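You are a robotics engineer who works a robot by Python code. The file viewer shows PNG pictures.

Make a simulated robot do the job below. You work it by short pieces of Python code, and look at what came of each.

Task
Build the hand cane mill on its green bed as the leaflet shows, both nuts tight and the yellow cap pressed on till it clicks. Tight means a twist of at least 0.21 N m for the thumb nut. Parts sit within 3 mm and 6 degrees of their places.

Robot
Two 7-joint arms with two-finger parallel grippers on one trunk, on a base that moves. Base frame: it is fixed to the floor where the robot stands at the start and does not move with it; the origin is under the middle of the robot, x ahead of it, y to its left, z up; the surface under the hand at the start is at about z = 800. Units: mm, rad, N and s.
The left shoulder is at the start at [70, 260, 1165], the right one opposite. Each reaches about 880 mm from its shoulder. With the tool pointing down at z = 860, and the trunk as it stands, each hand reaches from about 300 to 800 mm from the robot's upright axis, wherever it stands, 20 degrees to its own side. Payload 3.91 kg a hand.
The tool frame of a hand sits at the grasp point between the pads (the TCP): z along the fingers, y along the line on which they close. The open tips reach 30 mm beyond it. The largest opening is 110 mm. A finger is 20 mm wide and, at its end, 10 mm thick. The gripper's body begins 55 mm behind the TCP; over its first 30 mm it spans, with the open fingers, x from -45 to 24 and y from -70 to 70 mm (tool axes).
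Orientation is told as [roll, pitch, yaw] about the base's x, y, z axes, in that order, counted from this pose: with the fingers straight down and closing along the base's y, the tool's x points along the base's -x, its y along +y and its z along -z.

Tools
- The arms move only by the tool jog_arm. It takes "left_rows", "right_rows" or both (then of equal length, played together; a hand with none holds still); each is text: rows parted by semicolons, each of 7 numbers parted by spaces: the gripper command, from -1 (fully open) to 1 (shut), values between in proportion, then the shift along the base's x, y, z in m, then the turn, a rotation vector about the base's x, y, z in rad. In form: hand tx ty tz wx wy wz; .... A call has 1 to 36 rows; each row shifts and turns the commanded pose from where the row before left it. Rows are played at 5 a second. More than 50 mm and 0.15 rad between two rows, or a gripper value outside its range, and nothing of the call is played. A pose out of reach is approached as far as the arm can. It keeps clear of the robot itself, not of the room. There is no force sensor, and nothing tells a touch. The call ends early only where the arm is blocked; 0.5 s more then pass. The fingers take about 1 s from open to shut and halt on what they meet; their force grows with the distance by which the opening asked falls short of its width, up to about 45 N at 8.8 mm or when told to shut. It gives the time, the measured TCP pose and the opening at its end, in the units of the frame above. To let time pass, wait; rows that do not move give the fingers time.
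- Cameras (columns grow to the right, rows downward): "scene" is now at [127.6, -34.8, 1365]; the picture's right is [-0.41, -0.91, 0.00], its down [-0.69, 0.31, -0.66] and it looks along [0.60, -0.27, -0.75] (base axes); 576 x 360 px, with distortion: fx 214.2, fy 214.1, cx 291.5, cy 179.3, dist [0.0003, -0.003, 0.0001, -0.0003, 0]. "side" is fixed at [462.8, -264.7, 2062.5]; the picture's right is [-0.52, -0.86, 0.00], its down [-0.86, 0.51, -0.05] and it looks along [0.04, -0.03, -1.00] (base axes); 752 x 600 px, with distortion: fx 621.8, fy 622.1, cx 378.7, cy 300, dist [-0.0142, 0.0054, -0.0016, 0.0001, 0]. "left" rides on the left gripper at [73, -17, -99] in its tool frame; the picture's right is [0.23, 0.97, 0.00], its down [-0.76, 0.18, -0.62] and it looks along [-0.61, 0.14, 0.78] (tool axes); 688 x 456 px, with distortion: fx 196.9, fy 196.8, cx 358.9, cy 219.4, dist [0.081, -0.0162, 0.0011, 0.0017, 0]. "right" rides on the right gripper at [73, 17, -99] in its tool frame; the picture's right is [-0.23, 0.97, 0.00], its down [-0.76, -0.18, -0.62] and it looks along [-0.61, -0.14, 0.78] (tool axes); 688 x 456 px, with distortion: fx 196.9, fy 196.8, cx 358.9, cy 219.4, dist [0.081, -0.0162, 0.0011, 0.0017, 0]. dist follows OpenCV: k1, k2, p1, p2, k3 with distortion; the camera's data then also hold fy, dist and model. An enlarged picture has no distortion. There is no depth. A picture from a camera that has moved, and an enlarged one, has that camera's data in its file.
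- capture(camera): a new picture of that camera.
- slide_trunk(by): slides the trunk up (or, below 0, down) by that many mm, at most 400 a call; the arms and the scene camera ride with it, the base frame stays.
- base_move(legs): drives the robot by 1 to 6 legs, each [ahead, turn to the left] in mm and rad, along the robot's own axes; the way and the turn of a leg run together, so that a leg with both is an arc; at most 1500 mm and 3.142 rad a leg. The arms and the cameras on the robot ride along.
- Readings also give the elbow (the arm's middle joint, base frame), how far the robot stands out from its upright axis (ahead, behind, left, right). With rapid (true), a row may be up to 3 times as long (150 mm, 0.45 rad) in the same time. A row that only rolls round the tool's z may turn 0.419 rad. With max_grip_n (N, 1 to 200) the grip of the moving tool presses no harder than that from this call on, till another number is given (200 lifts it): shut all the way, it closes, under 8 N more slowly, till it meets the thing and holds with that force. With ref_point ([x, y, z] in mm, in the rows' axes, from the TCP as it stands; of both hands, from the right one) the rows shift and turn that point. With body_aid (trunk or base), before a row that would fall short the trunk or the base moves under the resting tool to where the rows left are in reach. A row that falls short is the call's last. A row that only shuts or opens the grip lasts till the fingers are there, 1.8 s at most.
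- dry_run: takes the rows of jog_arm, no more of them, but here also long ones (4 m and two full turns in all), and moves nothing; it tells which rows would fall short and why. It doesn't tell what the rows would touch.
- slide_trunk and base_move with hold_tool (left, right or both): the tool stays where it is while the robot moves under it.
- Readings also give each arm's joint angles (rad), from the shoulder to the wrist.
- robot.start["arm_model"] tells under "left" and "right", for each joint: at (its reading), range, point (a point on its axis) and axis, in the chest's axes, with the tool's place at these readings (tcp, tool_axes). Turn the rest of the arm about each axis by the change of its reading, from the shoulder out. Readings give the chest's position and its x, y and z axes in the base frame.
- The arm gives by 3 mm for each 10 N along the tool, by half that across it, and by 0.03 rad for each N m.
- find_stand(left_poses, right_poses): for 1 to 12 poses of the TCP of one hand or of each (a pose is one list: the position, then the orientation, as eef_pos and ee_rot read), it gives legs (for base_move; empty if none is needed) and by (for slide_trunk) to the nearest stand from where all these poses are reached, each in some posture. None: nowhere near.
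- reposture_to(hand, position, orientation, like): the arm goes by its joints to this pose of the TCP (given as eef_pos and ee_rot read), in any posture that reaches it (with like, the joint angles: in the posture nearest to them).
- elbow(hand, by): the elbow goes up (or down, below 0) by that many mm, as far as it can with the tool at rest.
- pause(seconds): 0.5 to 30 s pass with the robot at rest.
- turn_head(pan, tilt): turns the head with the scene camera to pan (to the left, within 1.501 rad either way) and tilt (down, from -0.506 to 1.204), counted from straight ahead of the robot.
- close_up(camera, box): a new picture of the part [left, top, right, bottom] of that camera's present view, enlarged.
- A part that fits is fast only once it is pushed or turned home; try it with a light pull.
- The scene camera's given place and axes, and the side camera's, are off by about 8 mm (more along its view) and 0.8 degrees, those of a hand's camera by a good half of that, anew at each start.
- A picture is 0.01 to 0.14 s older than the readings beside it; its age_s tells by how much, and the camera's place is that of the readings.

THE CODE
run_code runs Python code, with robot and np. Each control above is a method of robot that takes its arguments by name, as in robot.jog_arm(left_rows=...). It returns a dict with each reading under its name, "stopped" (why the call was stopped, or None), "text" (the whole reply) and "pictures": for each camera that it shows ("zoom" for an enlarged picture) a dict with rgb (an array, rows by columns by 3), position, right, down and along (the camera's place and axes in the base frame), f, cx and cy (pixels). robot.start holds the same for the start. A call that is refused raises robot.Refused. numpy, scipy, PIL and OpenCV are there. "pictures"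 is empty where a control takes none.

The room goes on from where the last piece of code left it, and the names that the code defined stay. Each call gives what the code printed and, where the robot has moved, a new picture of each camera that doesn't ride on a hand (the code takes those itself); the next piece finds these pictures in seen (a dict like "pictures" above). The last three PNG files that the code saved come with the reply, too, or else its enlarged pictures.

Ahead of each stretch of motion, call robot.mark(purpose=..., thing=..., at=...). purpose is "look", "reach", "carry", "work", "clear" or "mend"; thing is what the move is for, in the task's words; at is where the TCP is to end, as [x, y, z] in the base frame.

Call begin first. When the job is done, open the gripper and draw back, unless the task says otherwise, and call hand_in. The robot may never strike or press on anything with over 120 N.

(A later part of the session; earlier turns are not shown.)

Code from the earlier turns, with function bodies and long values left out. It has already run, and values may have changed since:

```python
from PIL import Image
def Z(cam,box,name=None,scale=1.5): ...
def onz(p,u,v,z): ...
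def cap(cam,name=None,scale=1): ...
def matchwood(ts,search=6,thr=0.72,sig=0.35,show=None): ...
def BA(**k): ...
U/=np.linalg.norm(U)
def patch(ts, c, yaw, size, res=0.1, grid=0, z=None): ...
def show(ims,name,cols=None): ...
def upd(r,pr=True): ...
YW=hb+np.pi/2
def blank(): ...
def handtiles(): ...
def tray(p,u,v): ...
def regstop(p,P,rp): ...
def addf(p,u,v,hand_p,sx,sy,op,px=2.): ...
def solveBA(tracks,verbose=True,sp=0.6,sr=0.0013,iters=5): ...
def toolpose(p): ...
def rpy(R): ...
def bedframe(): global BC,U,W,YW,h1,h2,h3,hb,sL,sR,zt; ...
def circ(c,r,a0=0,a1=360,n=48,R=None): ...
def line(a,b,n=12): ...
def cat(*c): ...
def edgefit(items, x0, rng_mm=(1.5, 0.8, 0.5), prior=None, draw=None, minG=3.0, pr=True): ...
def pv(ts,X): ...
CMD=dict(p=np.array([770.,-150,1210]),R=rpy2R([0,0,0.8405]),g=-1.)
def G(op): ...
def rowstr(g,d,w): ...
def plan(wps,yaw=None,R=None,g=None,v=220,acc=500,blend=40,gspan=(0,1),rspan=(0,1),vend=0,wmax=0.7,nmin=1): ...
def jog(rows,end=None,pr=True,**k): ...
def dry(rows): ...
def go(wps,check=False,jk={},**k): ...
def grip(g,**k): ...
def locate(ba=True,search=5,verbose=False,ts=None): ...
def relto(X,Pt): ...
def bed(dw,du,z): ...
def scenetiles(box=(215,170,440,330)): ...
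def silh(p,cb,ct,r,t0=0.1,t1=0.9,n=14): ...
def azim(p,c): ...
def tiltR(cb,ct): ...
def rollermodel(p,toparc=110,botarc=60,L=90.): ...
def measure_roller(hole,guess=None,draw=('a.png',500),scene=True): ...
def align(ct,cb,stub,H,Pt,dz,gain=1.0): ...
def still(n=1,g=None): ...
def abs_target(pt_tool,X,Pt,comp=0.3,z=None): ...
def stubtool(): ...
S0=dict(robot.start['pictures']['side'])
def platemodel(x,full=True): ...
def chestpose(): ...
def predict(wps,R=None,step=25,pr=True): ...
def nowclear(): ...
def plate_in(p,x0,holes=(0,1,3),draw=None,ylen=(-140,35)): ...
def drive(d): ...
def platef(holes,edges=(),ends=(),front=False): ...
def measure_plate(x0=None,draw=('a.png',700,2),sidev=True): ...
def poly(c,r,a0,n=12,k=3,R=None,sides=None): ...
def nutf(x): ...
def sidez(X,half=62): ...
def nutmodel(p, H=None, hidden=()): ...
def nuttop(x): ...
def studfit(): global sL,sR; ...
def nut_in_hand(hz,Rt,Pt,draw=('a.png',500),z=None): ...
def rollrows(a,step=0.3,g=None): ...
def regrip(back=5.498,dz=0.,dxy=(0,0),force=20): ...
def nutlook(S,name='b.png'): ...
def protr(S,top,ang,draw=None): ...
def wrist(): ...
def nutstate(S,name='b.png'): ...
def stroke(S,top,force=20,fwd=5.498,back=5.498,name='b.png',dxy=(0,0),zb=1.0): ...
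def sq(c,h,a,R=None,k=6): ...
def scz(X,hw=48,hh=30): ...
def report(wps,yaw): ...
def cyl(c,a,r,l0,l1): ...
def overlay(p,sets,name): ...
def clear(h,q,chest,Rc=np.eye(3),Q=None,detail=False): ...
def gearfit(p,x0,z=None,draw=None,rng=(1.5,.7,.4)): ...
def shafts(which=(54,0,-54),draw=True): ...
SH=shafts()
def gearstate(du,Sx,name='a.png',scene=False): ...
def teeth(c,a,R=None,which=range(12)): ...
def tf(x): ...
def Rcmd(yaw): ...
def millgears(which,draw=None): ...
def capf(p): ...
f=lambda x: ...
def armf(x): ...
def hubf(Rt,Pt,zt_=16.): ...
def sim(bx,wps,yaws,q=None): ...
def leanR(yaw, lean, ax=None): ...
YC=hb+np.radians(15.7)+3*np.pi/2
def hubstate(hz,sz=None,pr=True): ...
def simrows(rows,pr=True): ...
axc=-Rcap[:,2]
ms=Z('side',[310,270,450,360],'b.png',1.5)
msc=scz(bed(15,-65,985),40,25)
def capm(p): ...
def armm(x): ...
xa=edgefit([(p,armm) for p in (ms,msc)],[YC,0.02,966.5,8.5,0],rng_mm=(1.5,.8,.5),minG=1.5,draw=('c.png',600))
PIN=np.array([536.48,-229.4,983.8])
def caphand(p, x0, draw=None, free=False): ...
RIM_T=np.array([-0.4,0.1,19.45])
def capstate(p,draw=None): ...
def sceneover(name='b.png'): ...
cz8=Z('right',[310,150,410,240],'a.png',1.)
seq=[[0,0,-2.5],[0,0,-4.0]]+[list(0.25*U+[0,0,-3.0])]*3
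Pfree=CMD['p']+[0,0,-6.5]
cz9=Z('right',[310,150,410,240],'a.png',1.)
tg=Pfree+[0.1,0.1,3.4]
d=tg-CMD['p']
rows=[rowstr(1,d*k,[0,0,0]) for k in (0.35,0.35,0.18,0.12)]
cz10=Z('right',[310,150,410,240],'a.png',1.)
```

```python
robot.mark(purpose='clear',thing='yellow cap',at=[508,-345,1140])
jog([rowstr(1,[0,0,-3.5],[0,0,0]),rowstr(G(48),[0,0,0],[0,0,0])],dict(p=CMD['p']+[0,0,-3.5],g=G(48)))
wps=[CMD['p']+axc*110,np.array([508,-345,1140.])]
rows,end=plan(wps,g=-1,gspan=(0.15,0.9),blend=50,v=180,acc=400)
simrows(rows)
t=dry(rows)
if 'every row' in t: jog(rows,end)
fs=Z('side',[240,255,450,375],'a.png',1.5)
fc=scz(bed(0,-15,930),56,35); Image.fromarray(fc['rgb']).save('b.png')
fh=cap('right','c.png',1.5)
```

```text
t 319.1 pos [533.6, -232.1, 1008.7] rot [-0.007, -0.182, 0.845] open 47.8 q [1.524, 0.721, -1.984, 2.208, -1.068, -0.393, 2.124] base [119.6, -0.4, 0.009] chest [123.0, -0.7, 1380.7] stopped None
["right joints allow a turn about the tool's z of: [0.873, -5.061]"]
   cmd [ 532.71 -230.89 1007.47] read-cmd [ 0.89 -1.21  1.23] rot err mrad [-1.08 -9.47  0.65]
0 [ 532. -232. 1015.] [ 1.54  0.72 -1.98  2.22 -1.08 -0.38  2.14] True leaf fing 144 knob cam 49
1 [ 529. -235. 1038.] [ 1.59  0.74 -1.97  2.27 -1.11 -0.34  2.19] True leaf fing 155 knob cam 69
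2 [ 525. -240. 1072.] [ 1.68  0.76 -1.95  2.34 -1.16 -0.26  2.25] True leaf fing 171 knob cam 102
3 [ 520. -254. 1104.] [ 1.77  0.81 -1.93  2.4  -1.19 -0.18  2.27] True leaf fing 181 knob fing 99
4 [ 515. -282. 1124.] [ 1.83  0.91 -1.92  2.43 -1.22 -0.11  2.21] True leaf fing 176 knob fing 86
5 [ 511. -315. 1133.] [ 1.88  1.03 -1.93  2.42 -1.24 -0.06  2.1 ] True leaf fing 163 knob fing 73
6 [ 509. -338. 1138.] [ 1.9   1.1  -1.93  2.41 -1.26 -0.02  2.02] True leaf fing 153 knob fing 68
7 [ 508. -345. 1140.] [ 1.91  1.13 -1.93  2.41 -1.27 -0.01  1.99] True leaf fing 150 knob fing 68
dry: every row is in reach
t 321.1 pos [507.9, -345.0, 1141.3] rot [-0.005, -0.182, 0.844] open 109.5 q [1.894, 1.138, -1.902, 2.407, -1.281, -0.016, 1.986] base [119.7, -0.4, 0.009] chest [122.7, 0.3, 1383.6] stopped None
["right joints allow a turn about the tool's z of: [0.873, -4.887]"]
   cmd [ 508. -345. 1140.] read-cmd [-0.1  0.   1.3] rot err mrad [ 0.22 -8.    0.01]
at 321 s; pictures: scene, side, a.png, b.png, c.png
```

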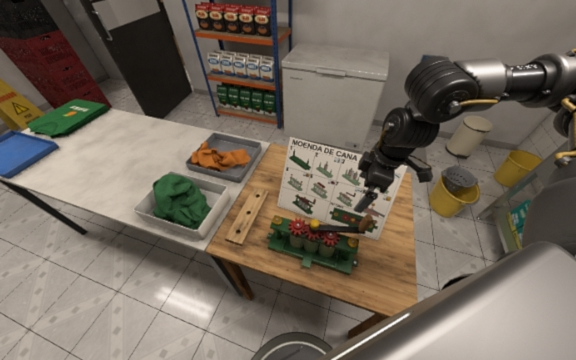

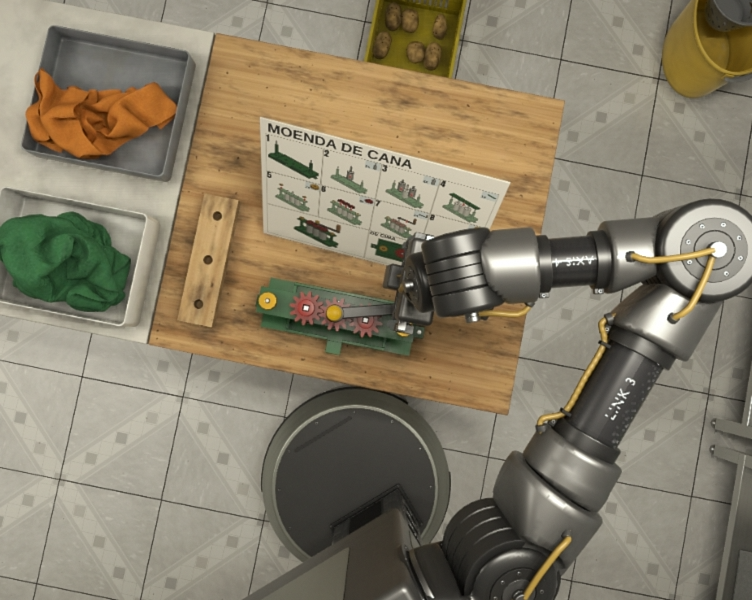

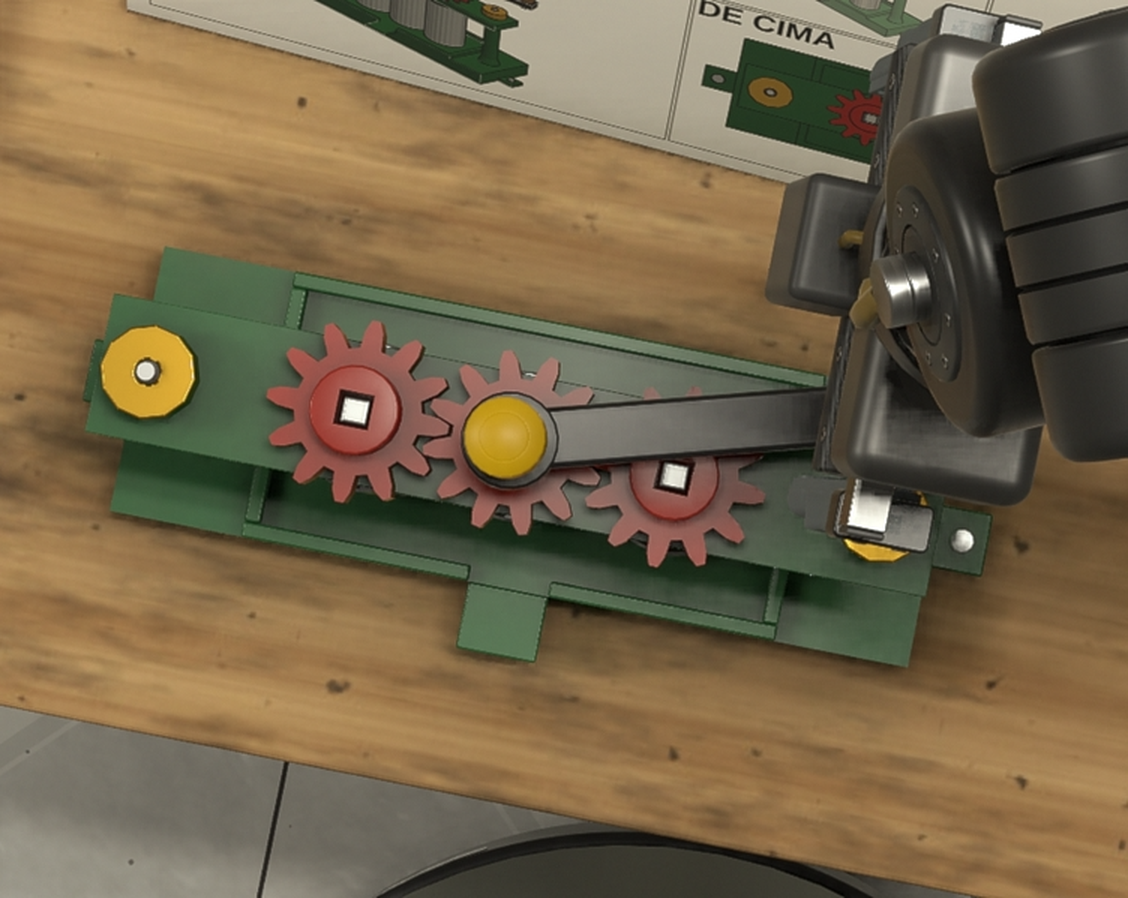

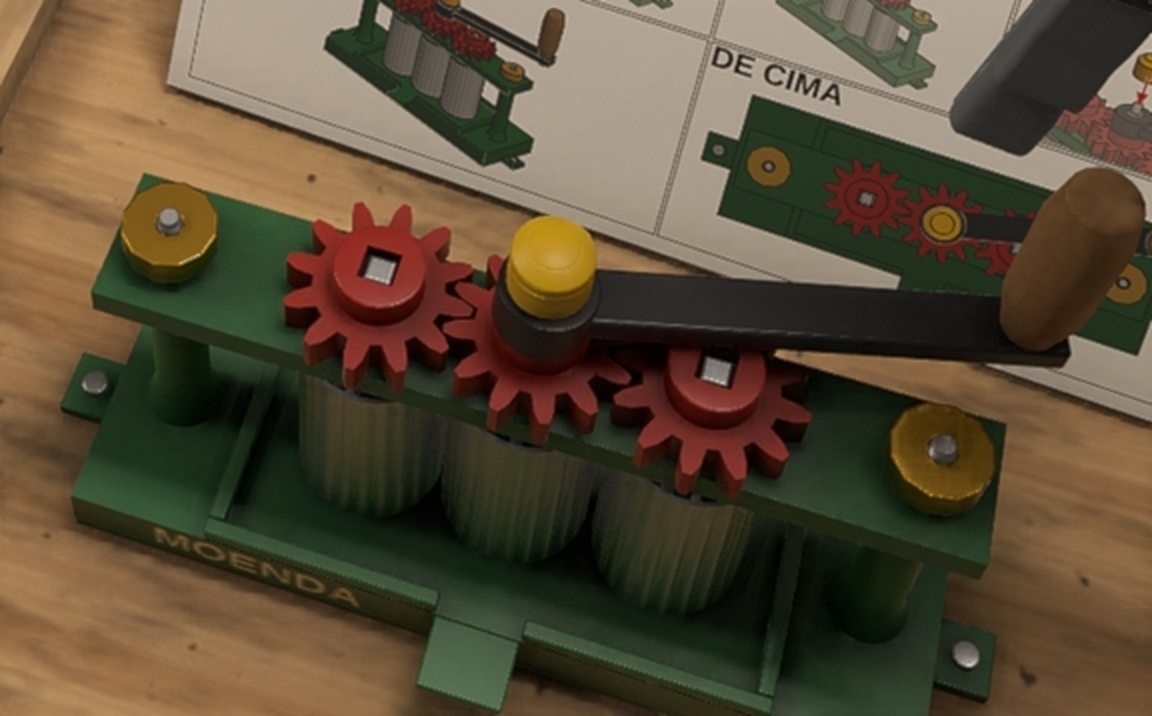

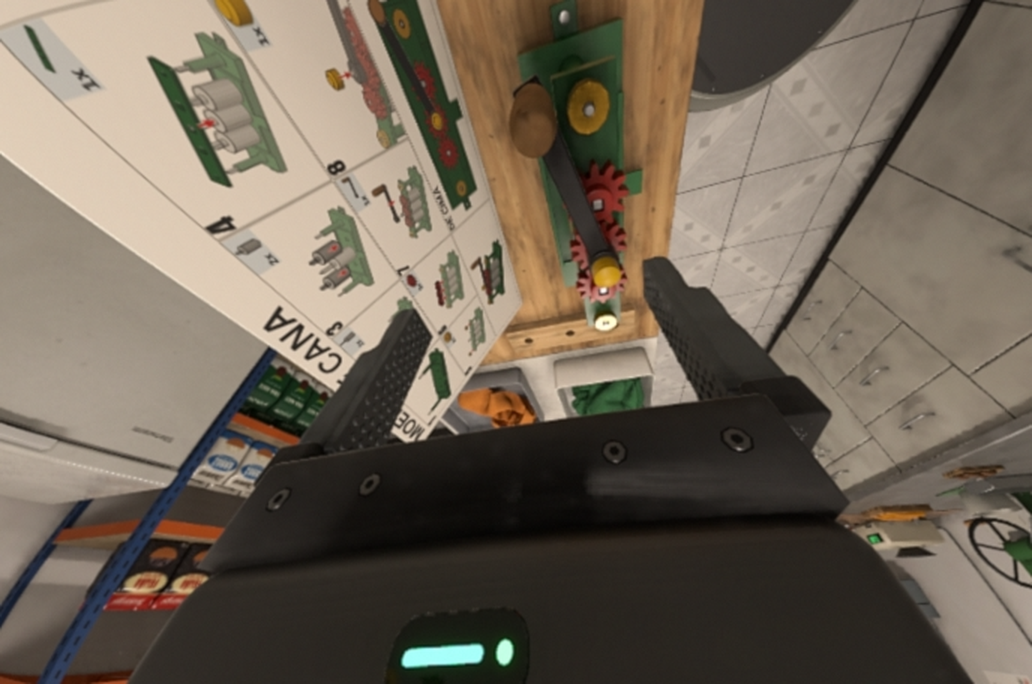

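```python
S=scenetiles(); matchwood(S,sig=0.3); BA(verbose=False,iters=3); bedframe()
f1=Z('side',[295,280,395,360],None,1.5); f2=scz(bed(10,-35,980),32,20)
def capm2(p):
    def f(x):
        a=azim(p,np.array(x[:3])); c=[circ(x[:3],12.88,n=36)]
        if p['cam']=='scene': c.append(circ([x[0],x[1],x[2]-15.7],13.,a-60,a+60,12))
        return cat(*c)
    return f
xf=edgefit([(p,capm2(p)) for p in (f1,f2)],[*PIN[:2],990.6],rng_mm=(1.2,.7,.4),minG=1.5,draw=('a.png',450))
print('cap centre - pin',xf[:2]-PIN[:2],'cap bottom z %.1f'%(xf[2]-15.7))
def armm2(x):
    d=np.array([np.cos(x[0])*np.cos(x[1]),np.sin(x[0])*np.cos(x[1]),-np.sin(x[1])]); n=np.array([-np.sin(x[0]),np.cos(x[0]),0]); c=np.array([*SH[0][:2],x[2]])+x[4]*n
    return cat(line(c+d*22+n*x[3],c+d*95+n*x[3],24),line(c+d*22-n*x[3],c+d*95-n*x[3],24))
xa2=edgefit([(p,armm2) for p in (f1,f2)],xa,rng_mm=(1.,.6,.4),minG=1.5)
print('crank yaw vs bed %.1f deg, sag %.1f deg'%(np.degrees(xa2[0]-YW-np.pi),np.degrees(xa2[1])))
now=cap('side'); show([S0['rgb'],now['rgb']],'b.png')
# the leaflet's finished view beside the real mill
lf=scz(onz(fc,450,50,860),20,13); Image.fromarray(lf['rgb']).save('c.png')
```

```text
scene matches 100 median off [ 0.03 -0.   -0.01]
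fit [536.314, -229.15, 990.681] n 84 med 0.07 inl 0.94
cap centre - pin [-0.17  0.25] cap bottom z 975.0
fit [4.258, 0.051, 967.437, 8.3, -0.369] n 84 med 0.05 inl 0.99
crank yaw vs bed 15.7 deg, sag 2.9 deg
at 321 s; pictures: a.png, b.png, c.png
```

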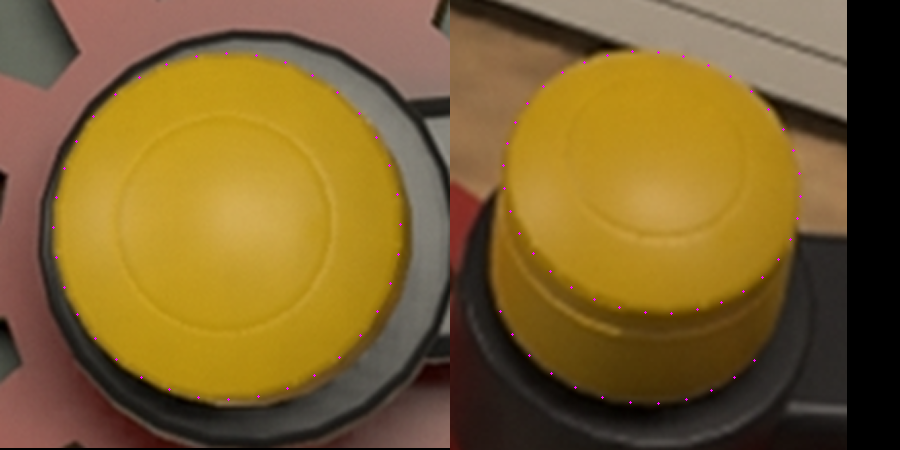

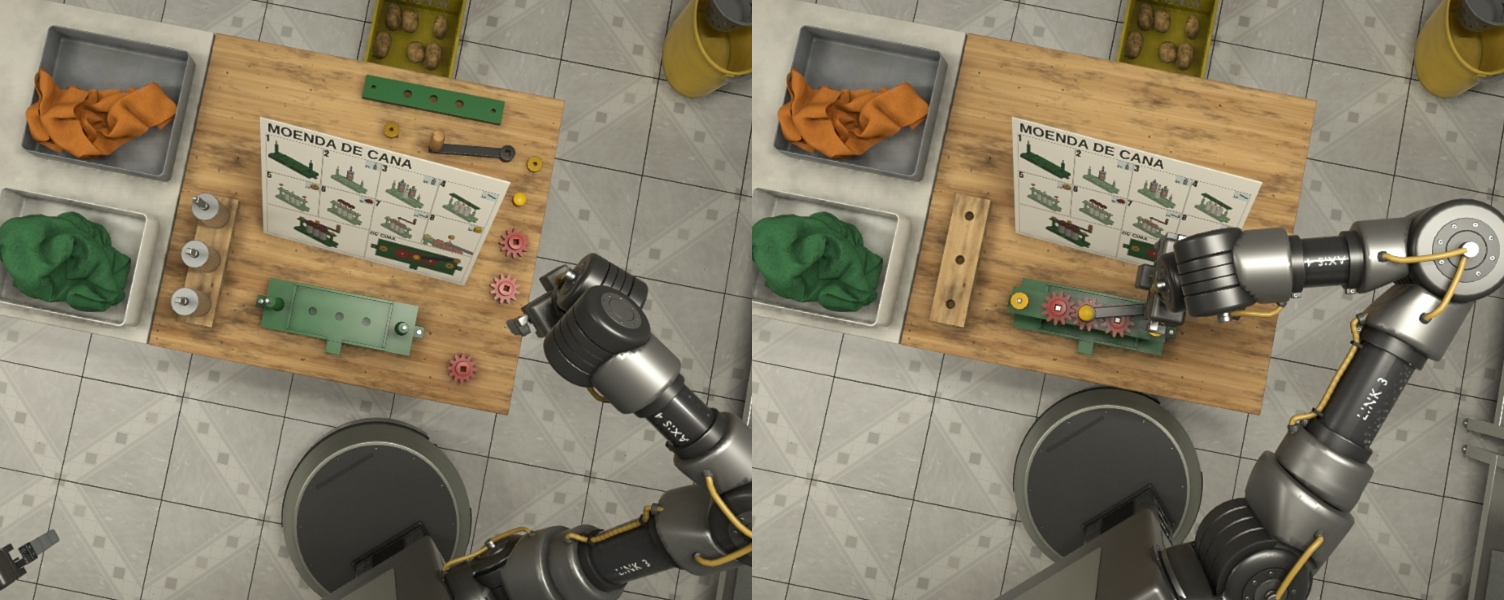

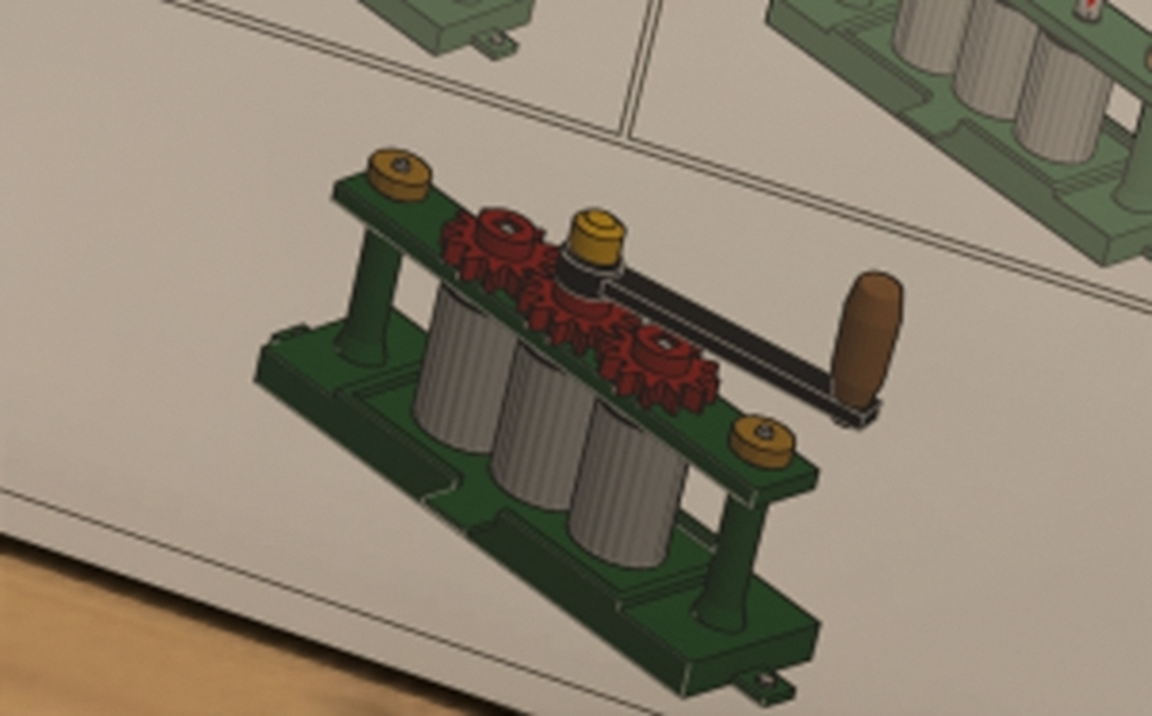

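```python
f3=scz(bed(15,-65,985),40,25)
ts,Rt,Pt=locate()
f4=Z('right',[330,35,430,195],None,1.5)
print('before cap'); x_b=edgefit([(p,armm2) for p in (ms,msc)],xa2,rng_mm=(1.,.6,.4),minG=1.5)
print('now'); x_n=edgefit([(p,armm2) for p in (f1,f3)],xa2,rng_mm=(1.,.6,.4),minG=1.5,draw=('c.png',600))
c=bed(20,-75,964)
show([patch(msc,c,YC-3*np.pi/2,(200,60),0.17,grid=10),patch(f3,c,YC-3*np.pi/2,(200,60),0.17,grid=10)],'a.png',1)
Image.fromarray(f4['rgb']).save('b.png')
```

```text
right matches 28 median off [ 0.44  1.48 -0.04]
tool by camera [ 508.27 -345.89 1142.54] rpy mrad [  -5.86 -182.52  842.58] | minus cmd [ 0.27 -0.89  2.54] [ 0.04 -8.98 -1.57]
before cap
fit [4.255, 0.051, 967.506, 8.31, -0.242] n 83 med 0.03 inl 1.00
now
fit [4.258, 0.045, 967.246, 8.28, -0.383] n 81 med 0.03 inl 0.90
at 321 s; pictures: c.png, a.png, b.png
```

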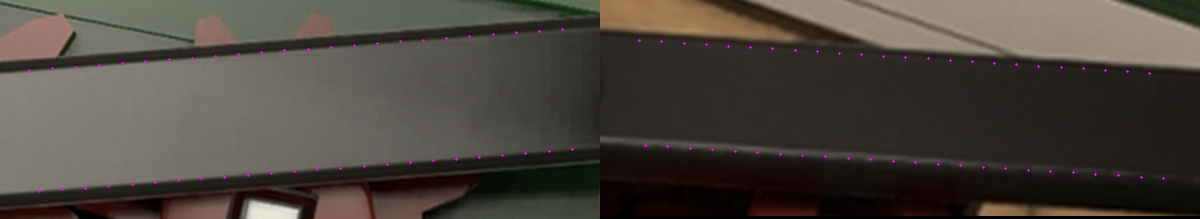

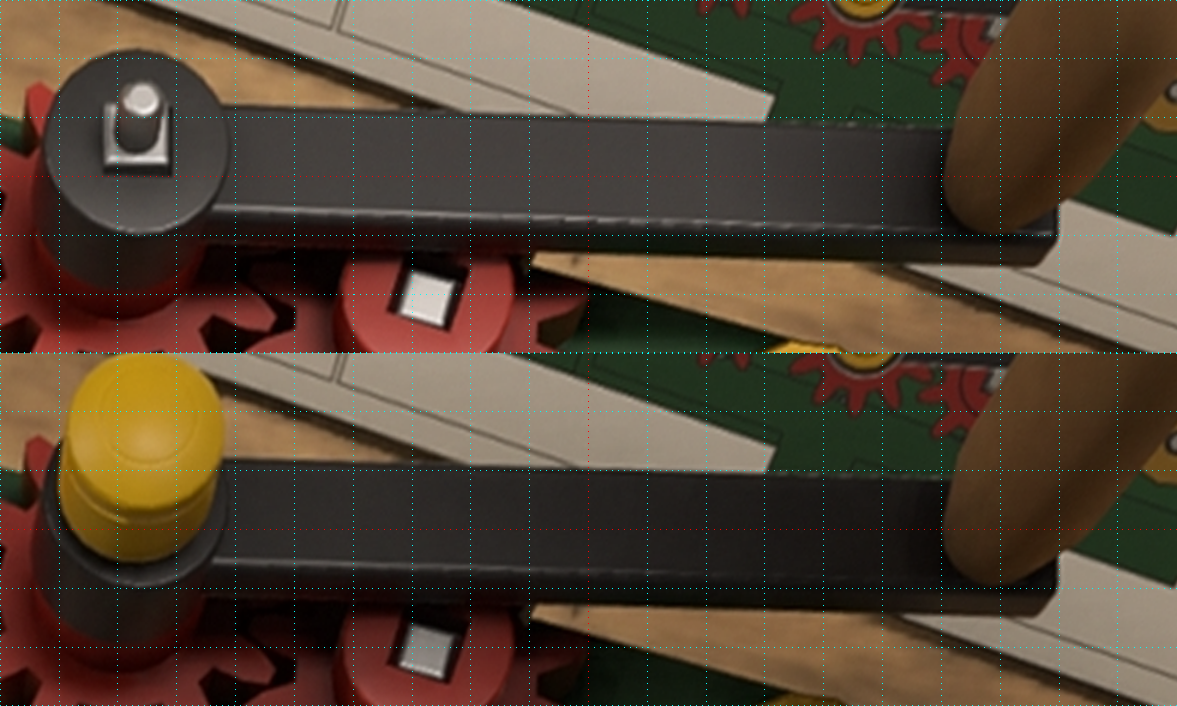

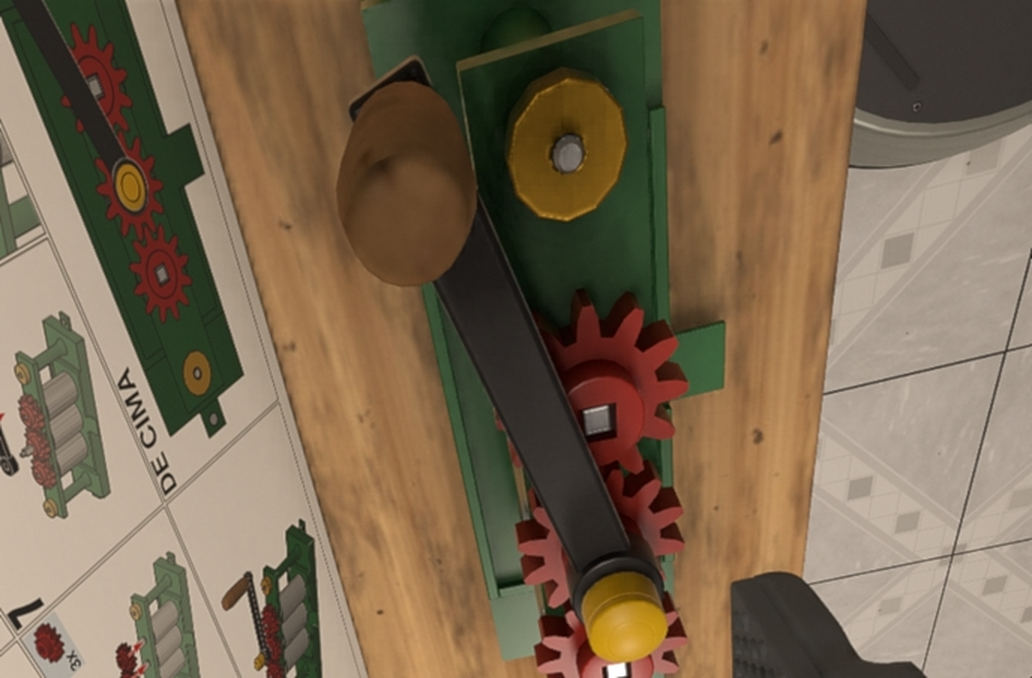

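Request:
hand_in()

```text
Handed in.
```

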